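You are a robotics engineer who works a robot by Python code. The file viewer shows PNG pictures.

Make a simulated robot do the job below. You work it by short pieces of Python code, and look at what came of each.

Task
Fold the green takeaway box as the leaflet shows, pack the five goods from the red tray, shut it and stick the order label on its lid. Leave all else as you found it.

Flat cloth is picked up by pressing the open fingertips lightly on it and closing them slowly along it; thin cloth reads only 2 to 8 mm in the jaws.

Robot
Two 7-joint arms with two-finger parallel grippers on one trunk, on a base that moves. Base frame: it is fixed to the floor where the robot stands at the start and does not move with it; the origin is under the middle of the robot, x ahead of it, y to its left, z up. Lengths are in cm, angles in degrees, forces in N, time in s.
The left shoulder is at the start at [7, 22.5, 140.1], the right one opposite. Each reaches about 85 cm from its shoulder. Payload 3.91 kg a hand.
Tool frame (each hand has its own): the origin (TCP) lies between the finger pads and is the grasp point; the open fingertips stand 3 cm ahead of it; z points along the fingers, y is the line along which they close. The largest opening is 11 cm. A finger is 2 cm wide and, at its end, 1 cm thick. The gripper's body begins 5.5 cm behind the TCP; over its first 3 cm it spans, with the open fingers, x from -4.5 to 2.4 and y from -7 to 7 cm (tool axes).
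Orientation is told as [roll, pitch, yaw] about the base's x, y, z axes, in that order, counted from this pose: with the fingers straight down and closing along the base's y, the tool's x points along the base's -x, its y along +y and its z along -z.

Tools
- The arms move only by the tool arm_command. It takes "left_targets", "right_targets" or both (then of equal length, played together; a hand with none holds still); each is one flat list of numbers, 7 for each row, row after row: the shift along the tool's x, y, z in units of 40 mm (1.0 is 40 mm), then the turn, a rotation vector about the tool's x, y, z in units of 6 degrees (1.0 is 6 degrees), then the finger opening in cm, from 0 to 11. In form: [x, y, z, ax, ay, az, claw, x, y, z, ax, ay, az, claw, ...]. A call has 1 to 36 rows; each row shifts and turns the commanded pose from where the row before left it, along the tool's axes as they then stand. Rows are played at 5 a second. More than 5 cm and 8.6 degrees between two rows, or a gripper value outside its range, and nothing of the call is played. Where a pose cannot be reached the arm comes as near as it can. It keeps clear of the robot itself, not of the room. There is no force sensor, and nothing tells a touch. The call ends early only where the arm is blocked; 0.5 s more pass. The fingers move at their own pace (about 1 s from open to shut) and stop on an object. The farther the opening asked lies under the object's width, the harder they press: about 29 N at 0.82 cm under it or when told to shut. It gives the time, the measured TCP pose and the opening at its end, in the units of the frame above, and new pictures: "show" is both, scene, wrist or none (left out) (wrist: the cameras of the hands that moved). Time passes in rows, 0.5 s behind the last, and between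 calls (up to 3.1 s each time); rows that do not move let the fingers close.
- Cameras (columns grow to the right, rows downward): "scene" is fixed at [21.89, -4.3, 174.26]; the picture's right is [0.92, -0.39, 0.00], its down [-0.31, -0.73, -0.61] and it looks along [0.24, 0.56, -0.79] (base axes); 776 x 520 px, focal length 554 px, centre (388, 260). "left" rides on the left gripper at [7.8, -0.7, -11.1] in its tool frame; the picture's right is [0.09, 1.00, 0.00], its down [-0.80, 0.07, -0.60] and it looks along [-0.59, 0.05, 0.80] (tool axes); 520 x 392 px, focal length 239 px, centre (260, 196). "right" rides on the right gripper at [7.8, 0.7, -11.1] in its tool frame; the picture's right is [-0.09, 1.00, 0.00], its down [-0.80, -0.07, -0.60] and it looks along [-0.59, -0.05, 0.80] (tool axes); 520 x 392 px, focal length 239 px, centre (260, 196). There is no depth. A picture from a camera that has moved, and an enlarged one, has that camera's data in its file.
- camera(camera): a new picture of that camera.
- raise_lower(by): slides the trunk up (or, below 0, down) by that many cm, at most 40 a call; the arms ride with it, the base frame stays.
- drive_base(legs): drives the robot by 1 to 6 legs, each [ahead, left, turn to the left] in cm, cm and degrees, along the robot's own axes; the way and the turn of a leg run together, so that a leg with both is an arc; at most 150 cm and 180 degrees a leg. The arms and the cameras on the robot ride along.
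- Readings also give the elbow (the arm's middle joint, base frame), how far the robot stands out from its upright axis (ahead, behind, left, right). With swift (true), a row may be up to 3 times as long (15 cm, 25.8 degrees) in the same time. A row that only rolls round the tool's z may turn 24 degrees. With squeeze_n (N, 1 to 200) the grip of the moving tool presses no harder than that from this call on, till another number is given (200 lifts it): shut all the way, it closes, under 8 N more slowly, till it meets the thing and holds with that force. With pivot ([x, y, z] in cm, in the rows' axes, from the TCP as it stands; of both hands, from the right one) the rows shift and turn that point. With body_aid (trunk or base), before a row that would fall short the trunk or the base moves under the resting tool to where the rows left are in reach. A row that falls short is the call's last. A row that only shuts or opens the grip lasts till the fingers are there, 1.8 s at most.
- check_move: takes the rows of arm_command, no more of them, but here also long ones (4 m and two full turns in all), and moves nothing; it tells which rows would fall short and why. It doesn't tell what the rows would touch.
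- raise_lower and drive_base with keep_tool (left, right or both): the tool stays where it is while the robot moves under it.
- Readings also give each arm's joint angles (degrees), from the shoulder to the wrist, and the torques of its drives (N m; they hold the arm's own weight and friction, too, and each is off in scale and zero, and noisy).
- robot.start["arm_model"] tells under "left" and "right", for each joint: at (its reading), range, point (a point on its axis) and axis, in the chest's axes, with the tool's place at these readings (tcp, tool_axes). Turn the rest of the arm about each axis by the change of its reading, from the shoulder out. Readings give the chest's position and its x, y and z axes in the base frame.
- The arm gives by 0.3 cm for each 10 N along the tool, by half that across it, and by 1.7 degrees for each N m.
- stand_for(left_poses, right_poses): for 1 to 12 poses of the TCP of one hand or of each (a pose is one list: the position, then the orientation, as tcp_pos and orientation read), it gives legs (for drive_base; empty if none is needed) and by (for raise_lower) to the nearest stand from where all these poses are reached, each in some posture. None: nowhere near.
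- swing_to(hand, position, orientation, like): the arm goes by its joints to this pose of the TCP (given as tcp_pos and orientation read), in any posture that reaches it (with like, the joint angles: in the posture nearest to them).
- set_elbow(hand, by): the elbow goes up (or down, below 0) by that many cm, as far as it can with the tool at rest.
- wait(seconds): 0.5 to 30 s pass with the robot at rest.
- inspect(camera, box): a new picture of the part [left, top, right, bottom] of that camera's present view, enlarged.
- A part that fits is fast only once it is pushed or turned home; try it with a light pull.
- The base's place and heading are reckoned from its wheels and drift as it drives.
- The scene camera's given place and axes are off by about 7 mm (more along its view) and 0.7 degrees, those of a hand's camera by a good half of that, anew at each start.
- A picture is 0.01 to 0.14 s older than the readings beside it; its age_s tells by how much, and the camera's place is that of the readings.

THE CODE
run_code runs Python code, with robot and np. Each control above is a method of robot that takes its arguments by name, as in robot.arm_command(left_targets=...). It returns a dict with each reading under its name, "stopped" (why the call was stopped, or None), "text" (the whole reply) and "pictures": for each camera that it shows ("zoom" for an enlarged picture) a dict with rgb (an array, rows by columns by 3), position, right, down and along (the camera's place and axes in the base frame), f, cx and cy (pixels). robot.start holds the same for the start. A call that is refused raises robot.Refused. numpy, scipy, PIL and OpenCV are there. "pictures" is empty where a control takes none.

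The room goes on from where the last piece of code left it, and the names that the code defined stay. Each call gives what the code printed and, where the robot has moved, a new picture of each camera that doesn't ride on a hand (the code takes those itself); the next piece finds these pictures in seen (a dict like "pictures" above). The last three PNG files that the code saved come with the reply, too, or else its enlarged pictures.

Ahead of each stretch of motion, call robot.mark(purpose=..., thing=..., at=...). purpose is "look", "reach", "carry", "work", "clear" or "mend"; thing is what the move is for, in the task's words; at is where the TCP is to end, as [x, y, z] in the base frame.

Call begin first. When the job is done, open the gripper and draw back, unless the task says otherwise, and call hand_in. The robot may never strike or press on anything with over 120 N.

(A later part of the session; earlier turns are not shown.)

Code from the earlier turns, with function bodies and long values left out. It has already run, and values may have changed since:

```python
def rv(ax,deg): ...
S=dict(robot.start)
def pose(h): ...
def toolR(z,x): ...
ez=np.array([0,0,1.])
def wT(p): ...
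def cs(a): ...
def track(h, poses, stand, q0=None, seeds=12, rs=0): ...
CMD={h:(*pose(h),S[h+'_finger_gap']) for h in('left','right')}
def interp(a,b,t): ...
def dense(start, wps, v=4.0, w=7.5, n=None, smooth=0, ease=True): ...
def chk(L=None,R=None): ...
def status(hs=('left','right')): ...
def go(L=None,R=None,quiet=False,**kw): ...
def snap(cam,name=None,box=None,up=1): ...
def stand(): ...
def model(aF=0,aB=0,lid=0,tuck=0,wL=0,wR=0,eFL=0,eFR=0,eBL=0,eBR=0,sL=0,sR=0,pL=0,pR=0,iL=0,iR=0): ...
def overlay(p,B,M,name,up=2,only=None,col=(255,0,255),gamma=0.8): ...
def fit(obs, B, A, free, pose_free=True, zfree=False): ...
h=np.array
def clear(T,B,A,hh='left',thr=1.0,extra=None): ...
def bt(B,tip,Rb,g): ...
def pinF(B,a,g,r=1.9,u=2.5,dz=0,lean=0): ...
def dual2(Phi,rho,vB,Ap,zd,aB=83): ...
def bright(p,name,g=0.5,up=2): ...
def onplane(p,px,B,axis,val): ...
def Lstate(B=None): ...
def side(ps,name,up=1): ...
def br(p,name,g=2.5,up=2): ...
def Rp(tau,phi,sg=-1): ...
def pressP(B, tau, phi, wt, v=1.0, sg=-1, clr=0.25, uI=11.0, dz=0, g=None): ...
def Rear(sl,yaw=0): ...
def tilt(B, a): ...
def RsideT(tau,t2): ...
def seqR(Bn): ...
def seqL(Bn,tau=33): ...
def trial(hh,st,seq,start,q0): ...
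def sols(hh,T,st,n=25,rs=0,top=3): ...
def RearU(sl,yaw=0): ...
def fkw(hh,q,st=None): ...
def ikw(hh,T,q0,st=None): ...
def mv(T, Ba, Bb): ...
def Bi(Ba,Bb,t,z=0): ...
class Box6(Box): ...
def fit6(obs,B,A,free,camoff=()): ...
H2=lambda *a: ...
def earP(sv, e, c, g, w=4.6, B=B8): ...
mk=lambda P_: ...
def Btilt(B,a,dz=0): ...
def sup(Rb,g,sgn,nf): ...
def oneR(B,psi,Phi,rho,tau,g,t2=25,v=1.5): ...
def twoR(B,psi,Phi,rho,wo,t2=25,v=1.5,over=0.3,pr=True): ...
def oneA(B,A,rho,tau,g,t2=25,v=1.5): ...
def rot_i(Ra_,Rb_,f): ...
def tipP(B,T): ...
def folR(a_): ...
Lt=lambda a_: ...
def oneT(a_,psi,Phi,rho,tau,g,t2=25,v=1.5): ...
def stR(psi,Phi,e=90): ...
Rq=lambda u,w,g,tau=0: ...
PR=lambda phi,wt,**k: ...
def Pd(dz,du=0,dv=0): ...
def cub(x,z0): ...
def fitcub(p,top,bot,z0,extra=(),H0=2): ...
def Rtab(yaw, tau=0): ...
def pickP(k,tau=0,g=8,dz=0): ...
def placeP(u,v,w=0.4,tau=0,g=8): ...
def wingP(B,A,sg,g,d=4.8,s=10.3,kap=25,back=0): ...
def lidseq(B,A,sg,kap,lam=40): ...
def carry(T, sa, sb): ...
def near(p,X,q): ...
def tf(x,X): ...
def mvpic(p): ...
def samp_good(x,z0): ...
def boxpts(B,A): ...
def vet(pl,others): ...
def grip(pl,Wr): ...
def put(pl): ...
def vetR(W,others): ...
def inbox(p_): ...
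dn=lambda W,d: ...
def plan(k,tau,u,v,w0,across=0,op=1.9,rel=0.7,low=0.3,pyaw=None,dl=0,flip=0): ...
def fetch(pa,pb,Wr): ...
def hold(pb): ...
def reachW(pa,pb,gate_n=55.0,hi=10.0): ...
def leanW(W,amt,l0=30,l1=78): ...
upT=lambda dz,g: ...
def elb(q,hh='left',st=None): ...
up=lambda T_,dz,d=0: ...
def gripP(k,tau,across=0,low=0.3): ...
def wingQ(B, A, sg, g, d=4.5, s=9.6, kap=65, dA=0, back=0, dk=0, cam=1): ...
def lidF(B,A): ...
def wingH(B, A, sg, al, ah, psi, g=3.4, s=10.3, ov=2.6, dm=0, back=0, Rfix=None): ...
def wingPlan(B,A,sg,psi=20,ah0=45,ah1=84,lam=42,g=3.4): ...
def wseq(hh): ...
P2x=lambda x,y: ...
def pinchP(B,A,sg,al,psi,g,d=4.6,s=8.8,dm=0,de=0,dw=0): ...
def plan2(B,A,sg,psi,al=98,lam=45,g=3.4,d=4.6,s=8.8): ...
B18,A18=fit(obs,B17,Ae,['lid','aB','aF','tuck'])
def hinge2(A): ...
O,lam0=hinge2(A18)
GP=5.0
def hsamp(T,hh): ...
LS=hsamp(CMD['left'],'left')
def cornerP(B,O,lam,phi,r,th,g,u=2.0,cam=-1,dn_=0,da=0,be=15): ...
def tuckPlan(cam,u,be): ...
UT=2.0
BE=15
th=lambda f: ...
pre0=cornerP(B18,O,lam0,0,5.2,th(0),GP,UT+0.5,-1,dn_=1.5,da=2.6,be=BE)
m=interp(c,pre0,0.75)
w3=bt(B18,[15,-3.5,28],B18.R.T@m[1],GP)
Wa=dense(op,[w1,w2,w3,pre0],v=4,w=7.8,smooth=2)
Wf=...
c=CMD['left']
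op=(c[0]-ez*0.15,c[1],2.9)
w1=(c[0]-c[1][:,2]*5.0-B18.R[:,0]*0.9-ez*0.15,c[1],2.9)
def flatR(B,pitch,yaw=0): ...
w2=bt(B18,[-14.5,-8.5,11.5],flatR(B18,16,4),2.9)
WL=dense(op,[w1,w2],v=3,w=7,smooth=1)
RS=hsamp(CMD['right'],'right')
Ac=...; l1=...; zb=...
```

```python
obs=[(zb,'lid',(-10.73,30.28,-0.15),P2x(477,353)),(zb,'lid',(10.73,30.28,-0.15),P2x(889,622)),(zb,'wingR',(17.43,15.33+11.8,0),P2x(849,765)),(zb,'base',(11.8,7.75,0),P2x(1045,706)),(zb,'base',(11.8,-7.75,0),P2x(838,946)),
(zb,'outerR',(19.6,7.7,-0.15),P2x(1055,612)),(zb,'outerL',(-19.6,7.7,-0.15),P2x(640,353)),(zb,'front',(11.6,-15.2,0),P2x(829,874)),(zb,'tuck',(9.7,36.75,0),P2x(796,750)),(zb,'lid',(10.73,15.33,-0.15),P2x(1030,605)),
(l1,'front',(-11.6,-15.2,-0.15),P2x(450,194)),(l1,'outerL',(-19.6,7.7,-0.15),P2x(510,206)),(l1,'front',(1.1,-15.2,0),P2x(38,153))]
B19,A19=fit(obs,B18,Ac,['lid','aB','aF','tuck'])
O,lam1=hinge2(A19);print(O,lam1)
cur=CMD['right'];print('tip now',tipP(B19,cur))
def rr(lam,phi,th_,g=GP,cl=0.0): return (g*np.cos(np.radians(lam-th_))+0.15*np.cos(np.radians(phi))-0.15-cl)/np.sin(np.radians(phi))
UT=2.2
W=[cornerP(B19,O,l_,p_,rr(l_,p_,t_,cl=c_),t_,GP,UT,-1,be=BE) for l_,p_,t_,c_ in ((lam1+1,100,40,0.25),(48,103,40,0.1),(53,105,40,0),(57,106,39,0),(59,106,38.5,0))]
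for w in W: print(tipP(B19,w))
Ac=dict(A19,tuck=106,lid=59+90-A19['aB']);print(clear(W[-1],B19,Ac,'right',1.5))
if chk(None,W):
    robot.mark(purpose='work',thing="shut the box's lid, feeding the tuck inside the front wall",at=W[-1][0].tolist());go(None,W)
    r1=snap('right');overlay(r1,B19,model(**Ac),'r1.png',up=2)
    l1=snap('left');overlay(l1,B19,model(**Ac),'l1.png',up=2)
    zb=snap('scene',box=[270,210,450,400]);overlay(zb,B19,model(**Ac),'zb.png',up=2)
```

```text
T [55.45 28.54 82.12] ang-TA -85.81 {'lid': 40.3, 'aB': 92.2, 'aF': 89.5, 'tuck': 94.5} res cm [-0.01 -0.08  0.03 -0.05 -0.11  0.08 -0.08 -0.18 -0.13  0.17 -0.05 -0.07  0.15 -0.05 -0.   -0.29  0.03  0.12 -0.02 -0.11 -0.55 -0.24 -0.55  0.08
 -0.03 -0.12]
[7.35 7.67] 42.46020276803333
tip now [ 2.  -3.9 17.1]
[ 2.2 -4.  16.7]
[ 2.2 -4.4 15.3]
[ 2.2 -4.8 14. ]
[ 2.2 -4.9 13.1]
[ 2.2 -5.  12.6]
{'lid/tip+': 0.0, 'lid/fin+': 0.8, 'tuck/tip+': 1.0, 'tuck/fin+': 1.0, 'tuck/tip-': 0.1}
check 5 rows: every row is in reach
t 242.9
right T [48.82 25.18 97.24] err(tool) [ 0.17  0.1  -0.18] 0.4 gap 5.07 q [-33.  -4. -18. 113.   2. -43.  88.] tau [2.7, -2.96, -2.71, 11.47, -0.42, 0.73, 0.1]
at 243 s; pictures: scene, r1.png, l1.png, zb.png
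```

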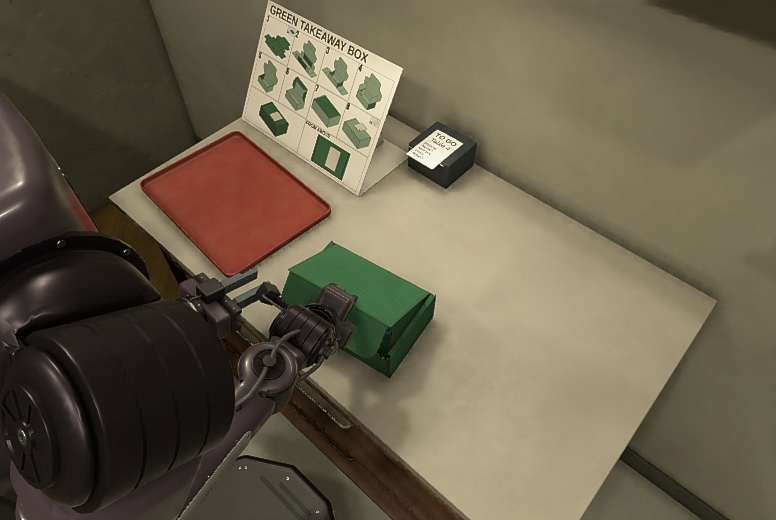

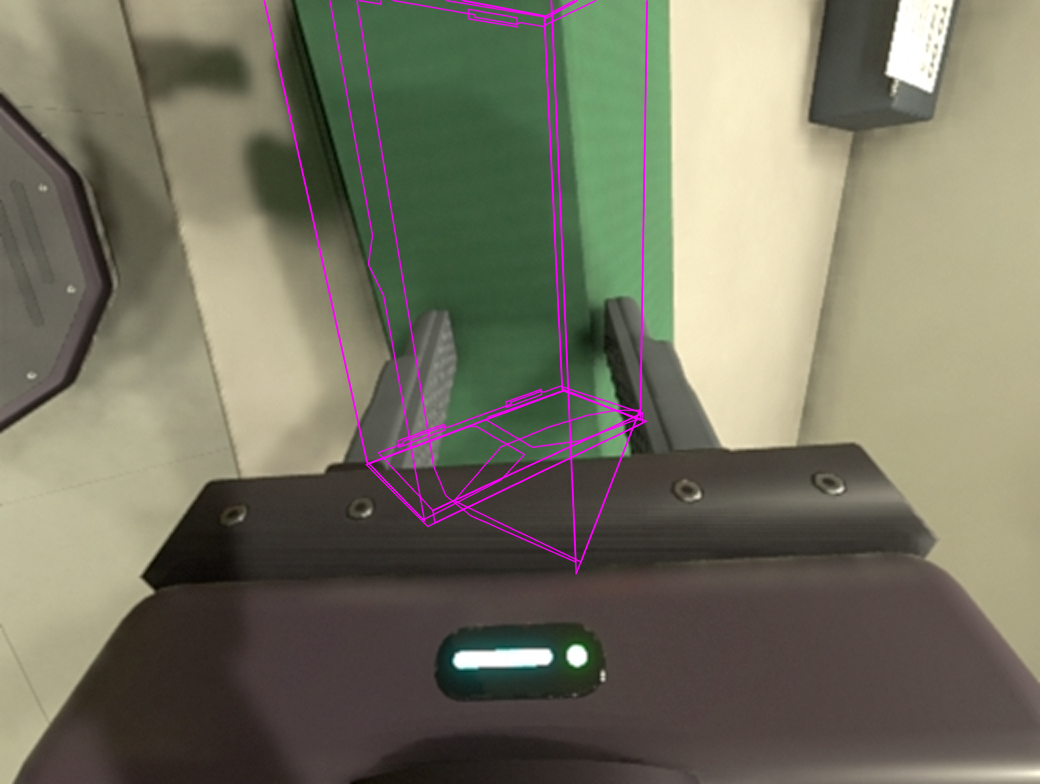

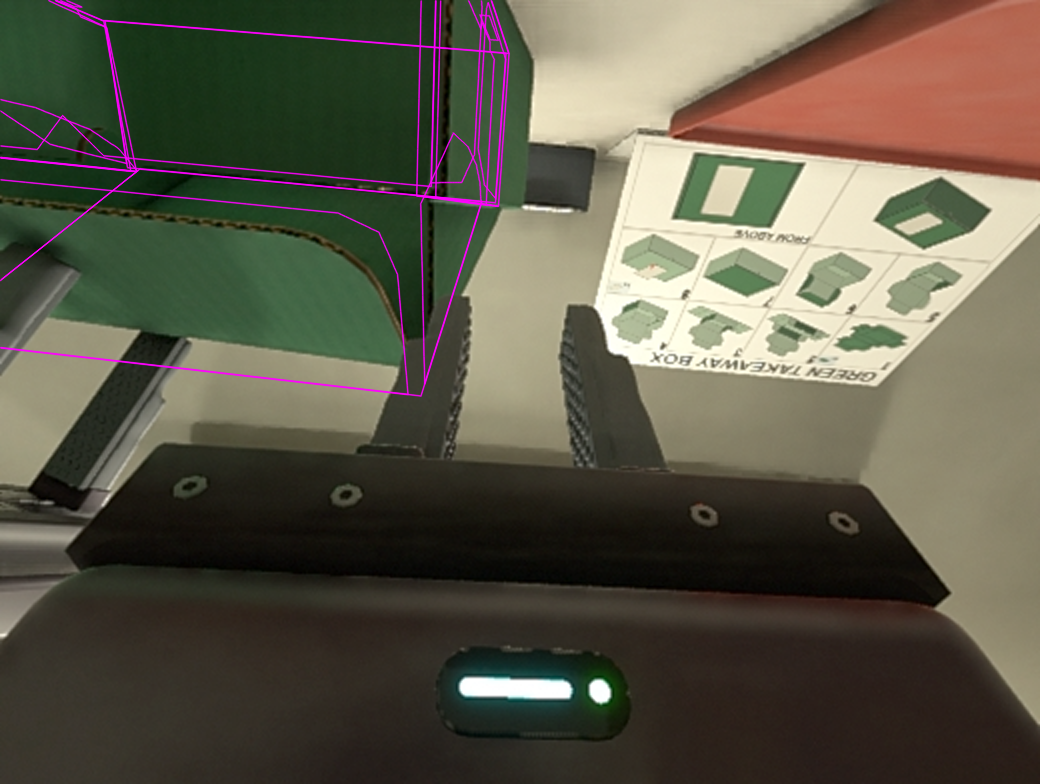

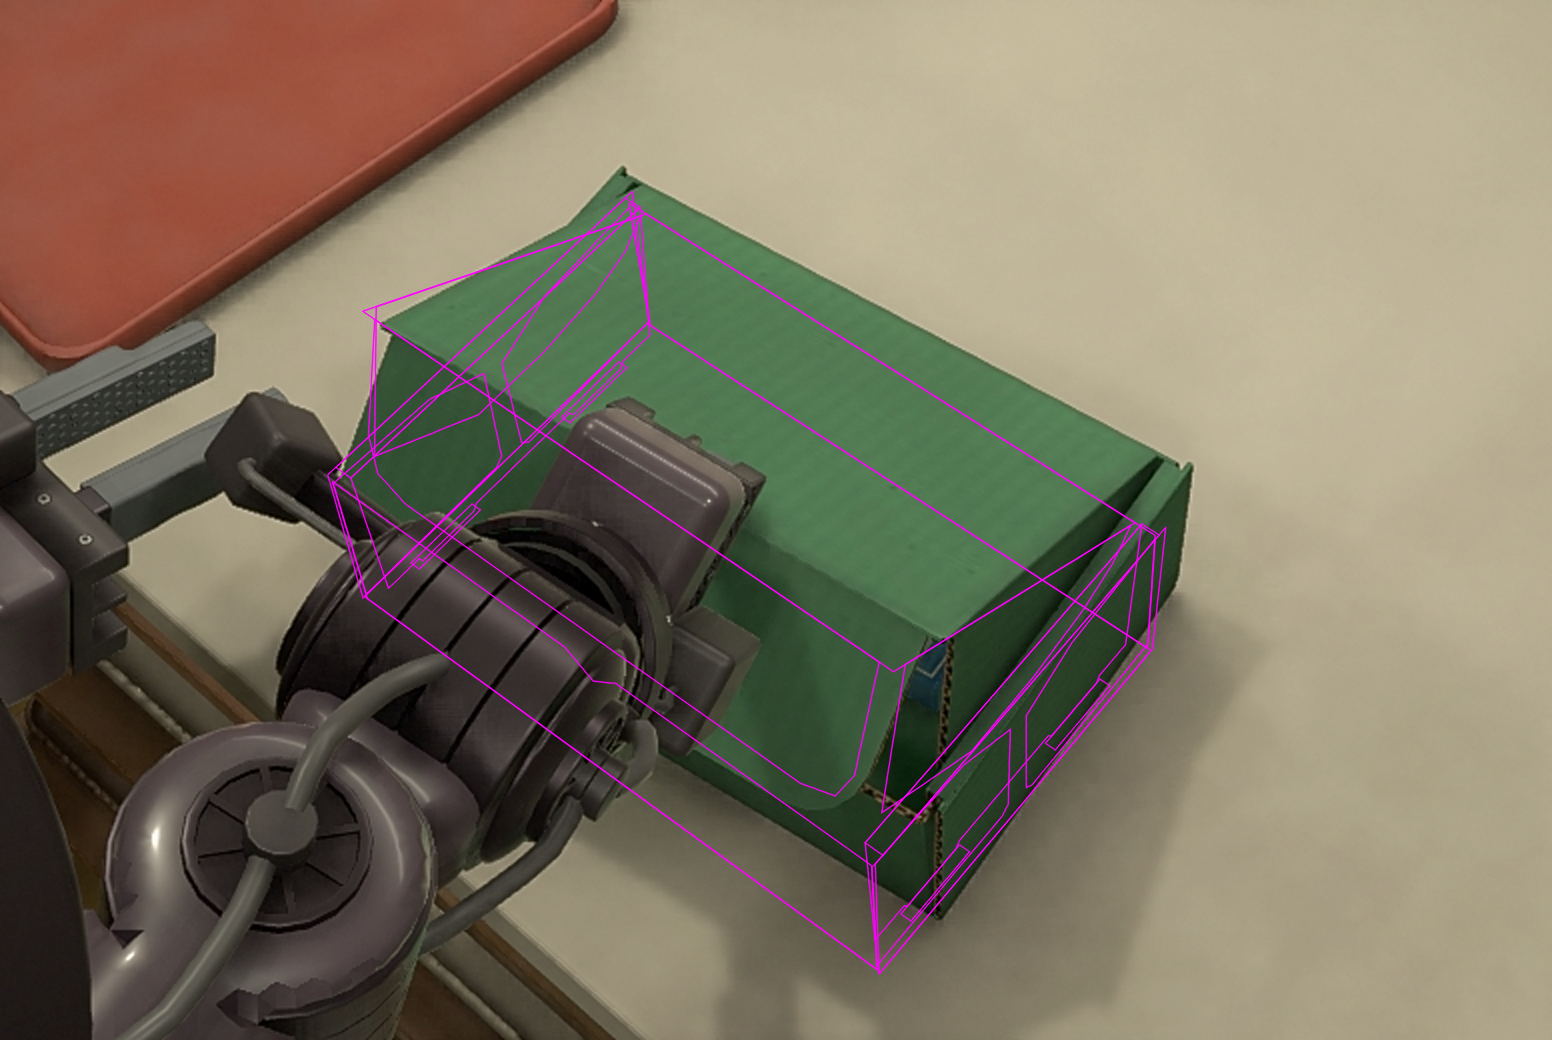

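```python
obs=[(zb,'lid',(-10.73,30.28,-0.15),P2x(380,325)),(zb,'lid',(10.73,30.28,-0.15),P2x(945,640)),(zb,'wingR',(17.43,15.33+11.8,0),P2x(938,775)),(zb,'base',(11.8,7.75,0),P2x(1178,590)),(zb,'base',(11.8,-7.75,0),P2x(942,917)),
(zb,'outerR',(19.6,7.7,-0.15),P2x(1193,466)),(zb,'outerL',(-19.6,7.7,-0.15),P2x(622,168)),(zb,'front',(11.6,-15.2,0),P2x(930,820)),(zb,'tuck',(9.7,36.75,0),P2x(828,806)),(zb,'lid',(10.73,15.33,-0.15),P2x(1160,457)),
(l1,'front',(-11.6,-15.2,-0.15),P2x(441,194)),(l1,'outerL',(-19.6,7.7,-0.15),P2x(525,206)),(l1,'front',(1.1,-15.2,0),P2x(80,160)),(l1,'tuck',(-8.4,37.28,0),P2x(312,238)),(l1,'base',(-11.8,7.75,0),P2x(533,60))]
B20,A20=fit(obs,B19,dict(Ac,tuck=85),['lid','aB','aF','tuck'])
print(hinge2(A20),tipP(B20,CMD['right']),tipP(B20,CMD['left']))
overlay(r1,B20,model(**A20),'r1.png',up=2);overlay(l1,B20,model(**A20),'l1.png',up=2);overlay(zb,B20,model(**A20),'zb.png',up=2)
print(np.round(model(**A20)['tuck'],1))
```

```text
T [57.15 28.97 82.12] ang-TA -81.53 {'lid': 60.7, 'aB': 92.4, 'aF': 88.5, 'tuck': 74.6} res cm [ 0.01 -0.19 -0.16 -0.04 -0.02 -0.15 -0.08 -0.12 -0.2   0.15 -0.07 -0.07  0.13 -0.14 -0.03 -0.21  0.09  0.17 -0.09 -0.02 -0.42 -0.24 -0.56  0.18
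  0.   -0.19 -0.74 -0.04 -0.32 -0.01]
(array([7.33, 7.67]), np.float64(63.037661419028865)) [ 2.  -6.9 12.6] [-15.   -8.5  11.5]
[[-10.2  -6.   14.5]
 [ 10.2  -6.   14.5]
 [ 10.2  -9.4  10.7]
 [  9.7 -10.4   9.6]
 [  8.4 -10.7   9.3]
 [ -8.4 -10.7   9.3]
 [ -9.7 -10.4   9.6]
 [-10.2  -9.4  10.7]]
at 243 s; pictures: r1.png, l1.png, zb.png
```

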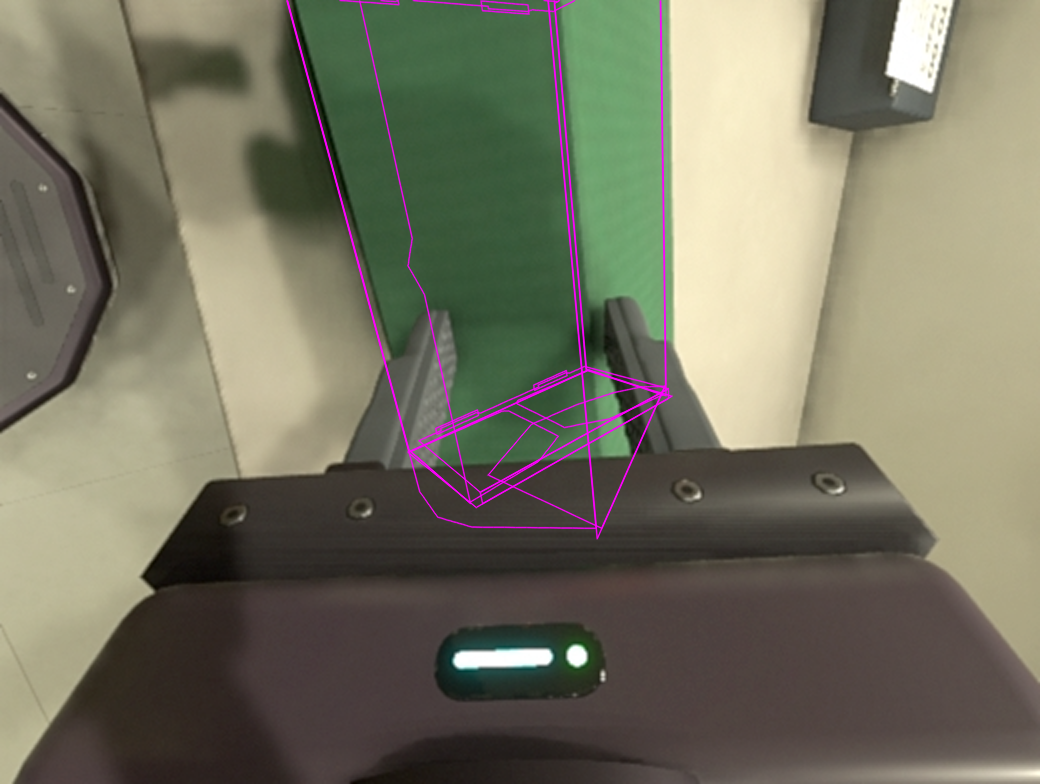

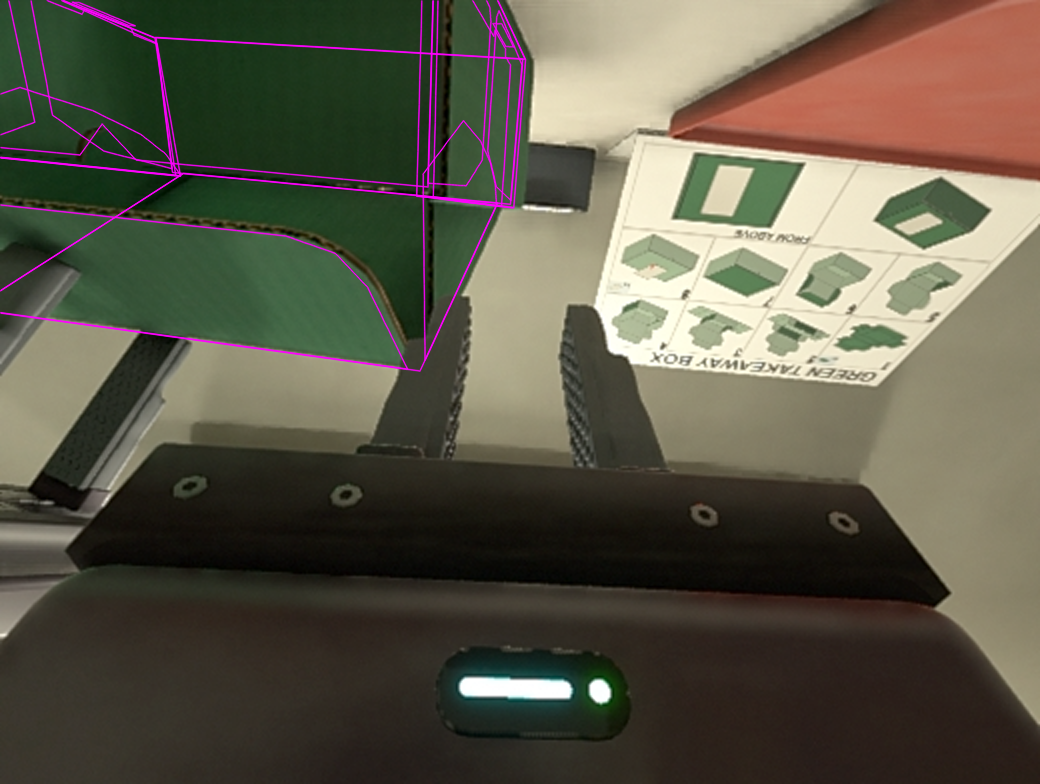

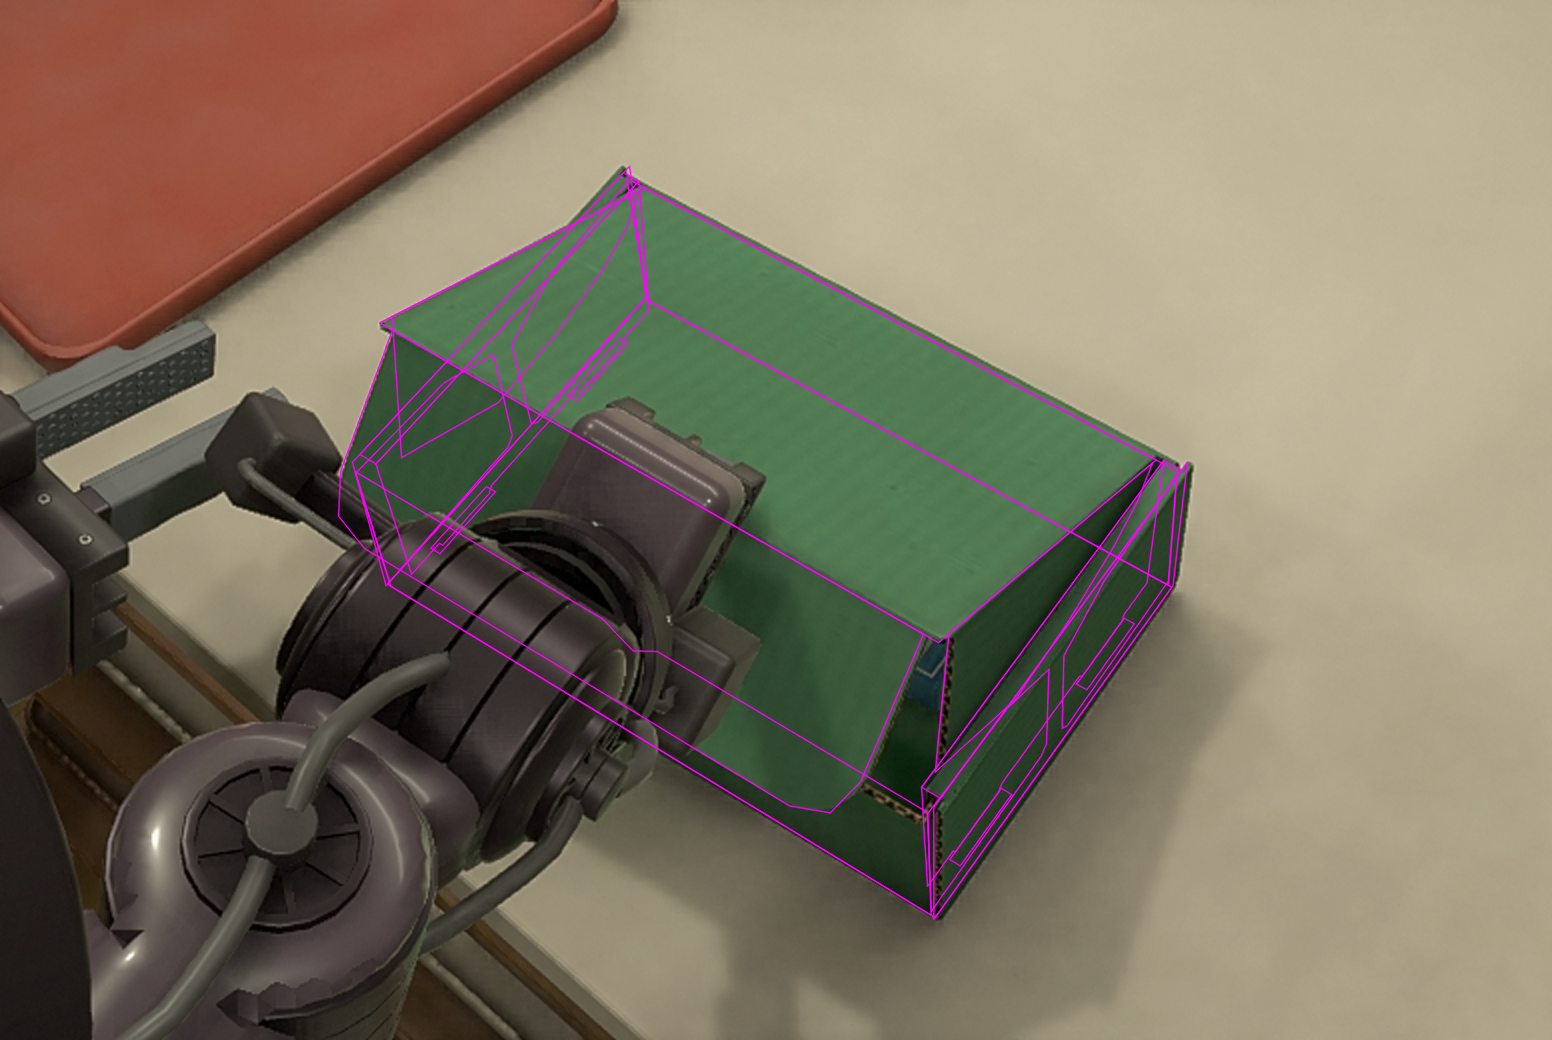

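```python
GH=9.5
def spineP(B,w,v=-1.0,u=-11.2,pitch=38,yaw=9):
    Rb=flatR(B,pitch,yaw);y=Rb[:,1]*np.sign(Rb[0,1])      # y: toward the box
    tip=h([u,v,w])-y*(GH/2+1.0)-Rb[:,0]*1.0
    return bt(B,tip,Rb,GH)
hov=spineP(B20,9.3,u=-11.35);prs=spineP(B20,7.5)
c=CMD['left'];m=interp(c,hov,0.55);via=(m[0]-B20.R[:,0]*2.0+ez*0.8,m[1],m[2])
WL=dense(c,[via,hov],v=3,w=7,smooth=1)
RS=hsamp(CMD['right'],'right');A20=dict(A20,wL=89.5,wR=89.5)
for w in WL+[prs]: print(tipP(B20,w),round(w[2],1),clear(w,B20,A20,'left',0.9,extra={'R':RS}))
b=track('left',[w[:2] for w in WL+[prs]],stand(),q0=S['left_joint angles']);print([(np.round(q).tolist(),elb(q).tolist()) for q in b[3][[0,2,-1]]])
chk(WL+[prs])
```

```text
[-15.7  -7.3  11.5] 3.7 {}
[-17.   -5.2  11.5] 5.3 {}
[-17.7  -2.9  11.2] 6.9 {}
[-17.3  -0.7  10.5] 8.6 {'wingL/fin-': 0.9}
[-16.9   0.5  10.1] 9.5 {'lid/tip-': 0.4, 'lid/fin-': 0.1, 'wingL/tip-': 0.3, 'wingL/fin-': 0.1}
[-16.8   0.5   8.3] 9.5 {'lid/fin-': 0.7, 'wingL/tip-': 0.2, 'wingL/fin-': -0.1, 'outerL/tip-': -0.4, 'outerL/fin-': 0.9, 'spineL/tip-': -0.3, 'spineL/fin-': 0.9, 'innerL/tip-': 0.0, 'innerL/fin-': 0.9}
[([-29.0, 25.0, -45.0, 98.0, 47.0, 5.0, 18.0], [6.0, 63.0, 119.0]), ([-24.0, 30.0, -43.0, 104.0, 40.0, -15.0, 21.0], [8.0, 66.0, 119.0]), ([-15.0, 29.0, -43.0, 99.0, 33.0, -28.0, 26.0], [12.0, 65.0, 118.0])]
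check 6 rows: every row is in reach
at 243 s; pictures: scene
```

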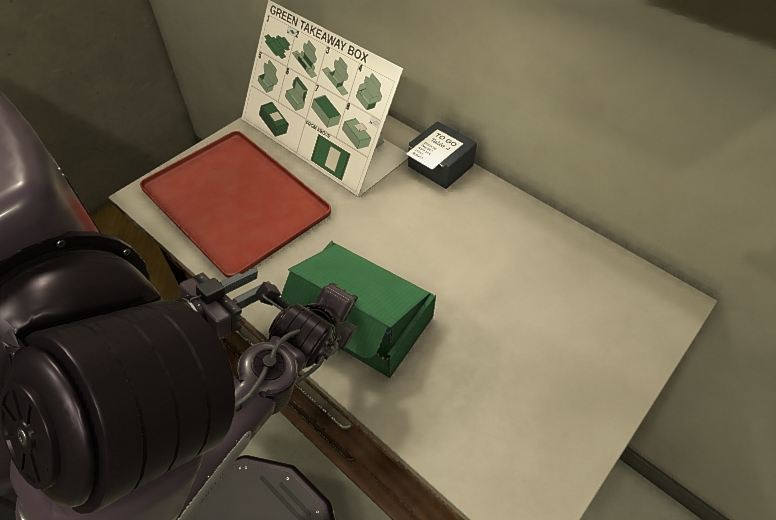

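```python
GH=8.5
def spineP(B,w,v=-1.5,u=-11.2,pitch=26,yaw=15,roll=6):
    Rb=flatR(B,pitch,yaw)
    Rb=min((Rb@rv([0,0,1],s_*roll) for s_ in(1,-1)),key=lambda Q:-Q[0,0])   # underside toward the box
    y=Rb[:,1]*np.sign(Rb[0,1]);tip=h([u,v,w])-y*(GH/2+1.0)-Rb[:,0]*1.0
    return bt(B,tip,Rb,GH)
hov=spineP(B20,9.1,u=-11.45);prs=spineP(B20,7.55)
c=CMD['left'];m=interp(c,hov,0.55);via=(m[0]-B20.R[:,0]*2.0+ez*0.5,m[1],m[2])
WL=dense(c,[via,hov],v=2.6,w=7,smooth=1)
for w in WL+[prs]: print(tipP(B20,w),round(w[2],1),clear(w,B20,A20,'left',0.7,extra={'R':RS}))
b=track('left',[w[:2] for w in WL+[prs]],stand(),q0=S['left_joint angles']);E=[elb(q).tolist() for q in b[3]];print(E)
if chk(WL+[prs]) and max(e[1] for e in E)<=68:
    robot.mark(purpose='reach',thing="top of the box's left wall, to hold the box still",at=prs[0].tolist());go(WL);print(np.round(wT(h(S['left_elbow']))))
    l1=snap('left');overlay(l1,B20,model(**A20),'l1.png',up=2)
    lz=snap('left',box=[130,90,290,210]);overlay(lz,B20,model(**A20),'lz.png',up=2,only=['spineL','wingL','lid'])
    zb=snap('scene',box=[250,215,350,305]);overlay(zb,B20,model(**A20),'zb.png',up=2,only=['spineL','lid'])
```

```text
[-15.7  -7.4  11.4] 3.6 {}
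[-16.9  -5.4  11.1] 4.9 {}
[-17.4  -3.2  10.6] 6.3 {}
[-16.9  -1.1   9.9] 7.7 {}
[-16.5   0.1   9.5] 8.5 {'wingL/tip-': 0.6, 'wingL/fin-': 0.6}
[-16.3   0.1   8. ] 8.5 {'wingL/tip-': 0.3, 'wingL/fin-': 0.3, 'outerL/tip-': -0.4, 'outerL/fin-': 0.5, 'spineL/tip-': -0.3, 'spineL/fin-': 0.5, 'innerL/tip-': 0.1, 'innerL/fin-': 0.6}
[[6.0, 63.0, 119.0], [7.0, 65.0, 119.0], [8.0, 66.0, 119.0], [10.0, 66.0, 119.0], [11.0, 66.0, 119.0], [12.0, 66.0, 118.0]]
check 6 rows: every row is in reach
t 245.0
left T [52.08 45.57 92.77] err(tool) [ 0.16 -0.07  0.06] 0.5 gap 8.53 q [-24.  23. -33.  97.  27.  -5.  24.] tau [0.39, 2.08, 2.08, 6.05, 0.55, 0.48, -0.1]
[  8.  63. 118.]
at 245 s; pictures: scene, l1.png, lz.png, zb.png
```

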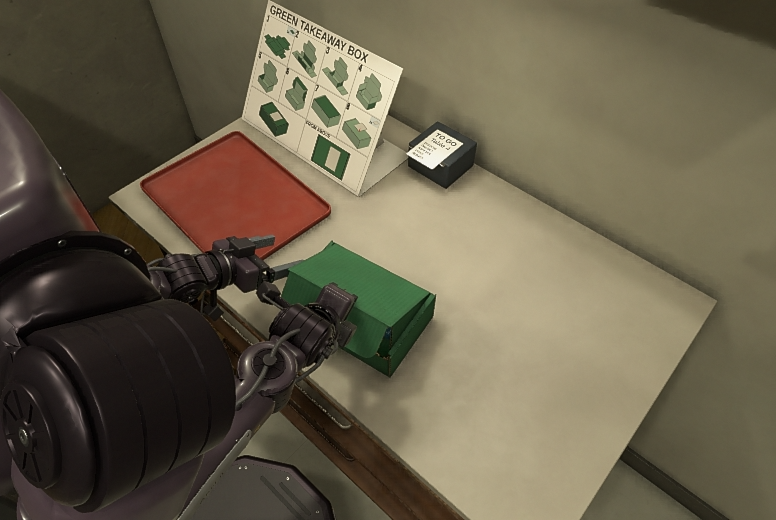

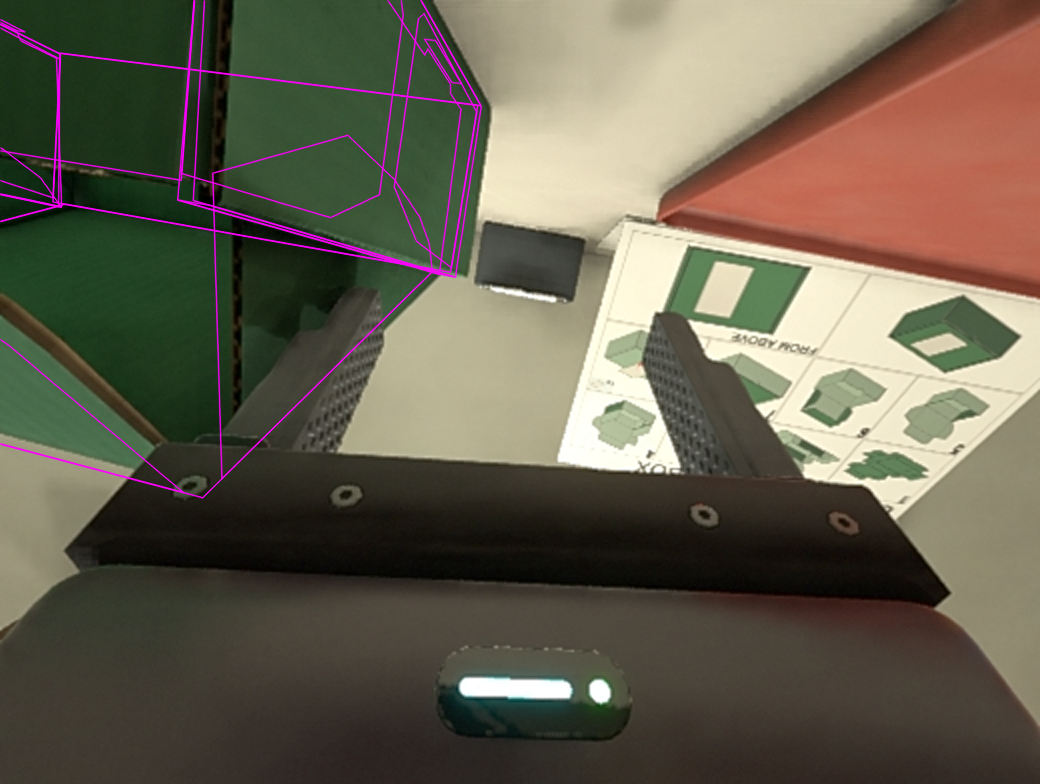

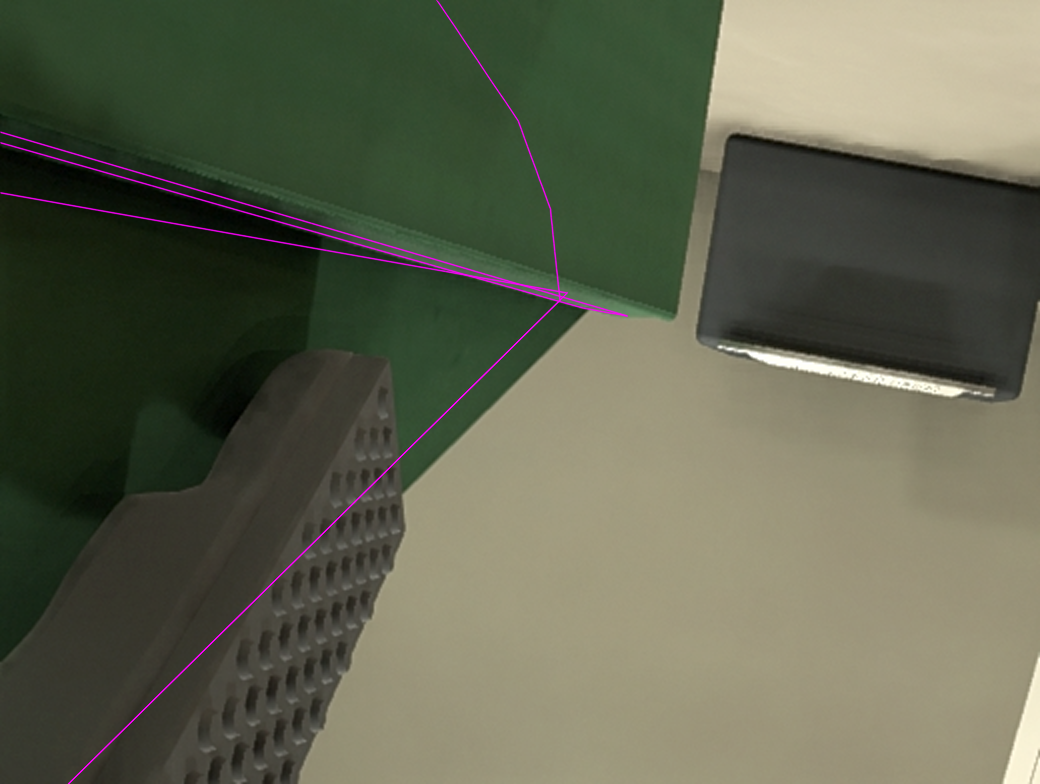

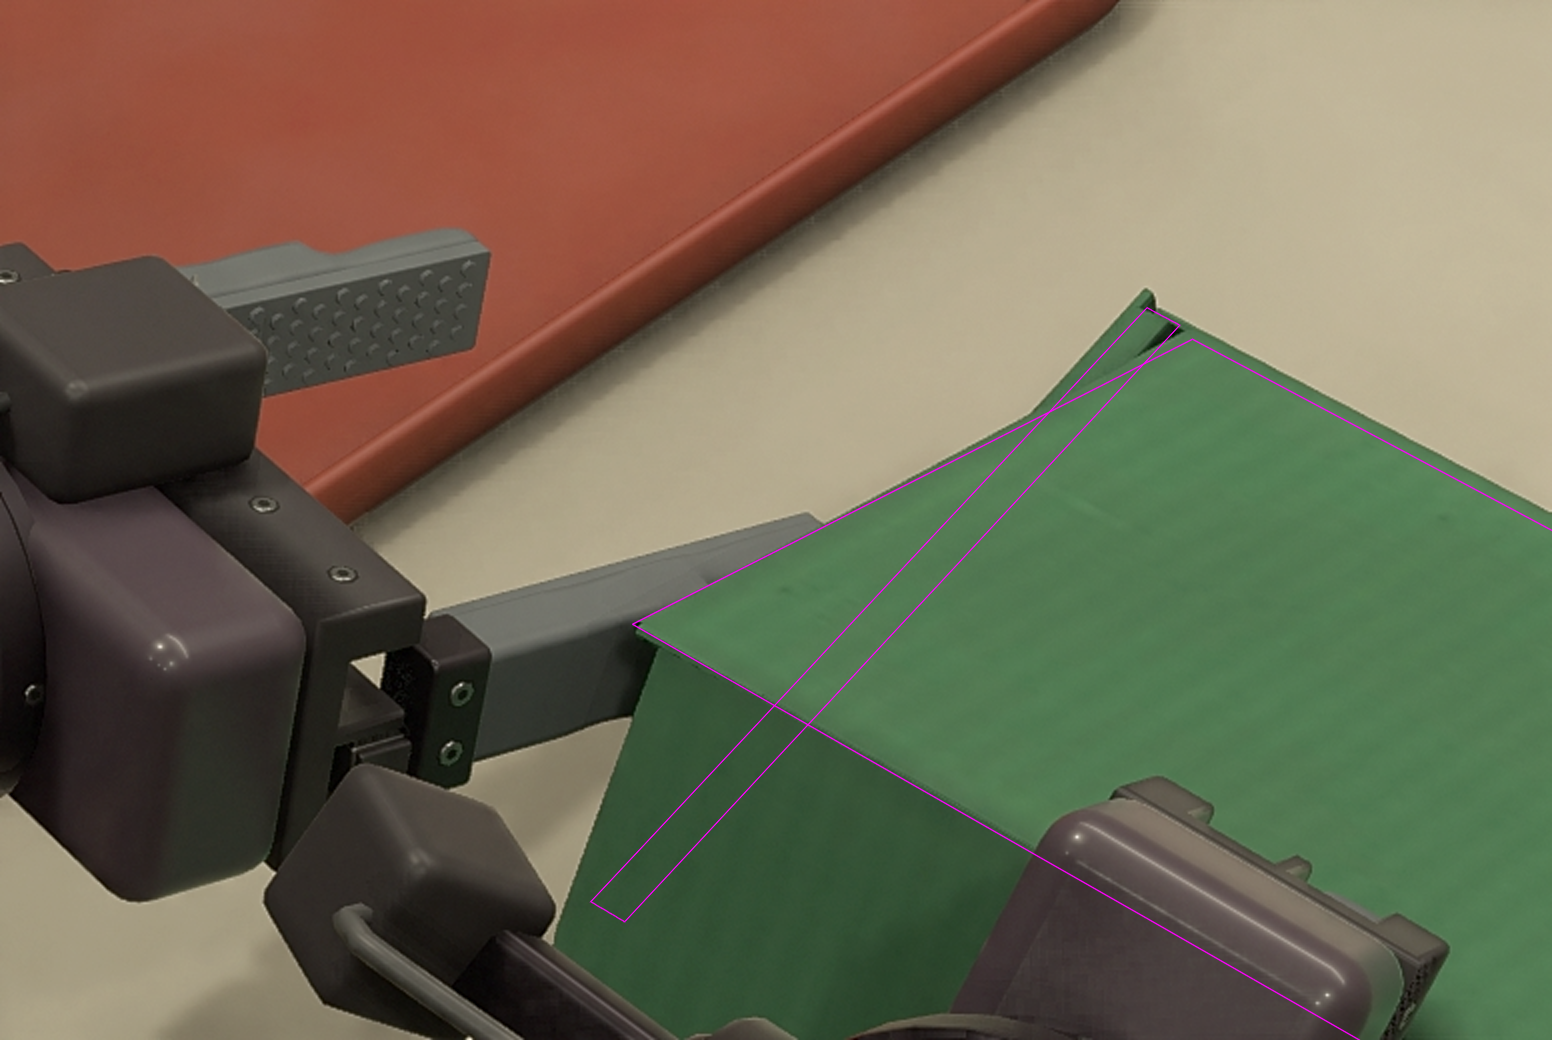

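```python
prs=spineP(B20,7.5,u=-11.4)
robot.mark(purpose='work',thing="hold the box still by its left wall",at=prs[0].tolist())
go([spineP(B20,8.1,u=-11.4),prs]);e=pose('left')[0]-prs[0];print('left give',np.round(e,2))
O,lam2=hinge2(A20);UT=2.0
W=[cornerP(B20,O,l_,p_,r_,t_,GP,UT,-1,be=BE) for l_,p_,r_,t_ in ((62.3,80,4.5,38.5),(61,88,4.5,38.5),(60,97,4.55,38),(59.5,106,4.65,37),(59.5,112,4.75,36))]
for w in W: print(tipP(B20,w))
Ac=dict(A20,tuck=112,lid=59.5+90-A20['aB']);print(clear(W[-1],B20,Ac,'right',1.5,extra={'L':hsamp(prs,'left')}))
if e[2]>0.15 and chk(None,W):
    robot.mark(purpose='work',thing="push the lid's tuck in over the front wall",at=W[-1][0].tolist());go(None,W);status(['left'])
    r1=snap('right');overlay(r1,B20,model(**Ac),'r1.png',up=2)
    l1=snap('left');overlay(l1,B20,model(**Ac),'l1.png',up=2)
    zb=snap('scene',box=[270,210,450,400]);overlay(zb,B20,model(**Ac),'zb.png',up=2)
```

```text
t 245.9
left T [52.28 45.53 91.58] err(tool) [-0.29 -0.09  0.06] 1.5 gap 8.52 q [-23.  22. -33.  94.  26.  -2.  25.] tau [-0.98, 2.06, 0.33, 2.65, -0.31, -0.35, -0.29]
left give [ 0.19 -0.    0.25]
[ 2.  -7.  12.9]
[ 2.  -6.4 12.9]
[ 2.  -5.7 12.7]
[ 2.  -5.  12.5]
[ 2.  -4.5 12.2]
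{'lid/tip+': 0.0, 'lid/fin+': 0.9, 'tuck/fin+': 1.4, 'tuck/tip-': 0.1}
check 5 rows: every row is in reach
t 247.3
right T [51.32 25.49 96.81] err(tool) [ 0.21  0.02 -0.08] 0.5 gap 5.04 q [-26.  -5. -15. 110.  -6. -49.  91.] tau [5.59, -2.61, -2.75, 12.1, -0.41, 0.91, 0.03]
left T [52.11 45.52 91.63] err(tool) [-0.26 -0.11 -0.11] 1.3 gap 8.53 q [-23.  22. -33.  93.  26.  -3.  25.] tau [-0.38, 2.03, 1.15, 3.61, -0.04, -0.34, -0.34]
at 247 s; pictures: scene, r1.png, l1.png, zb.png
```

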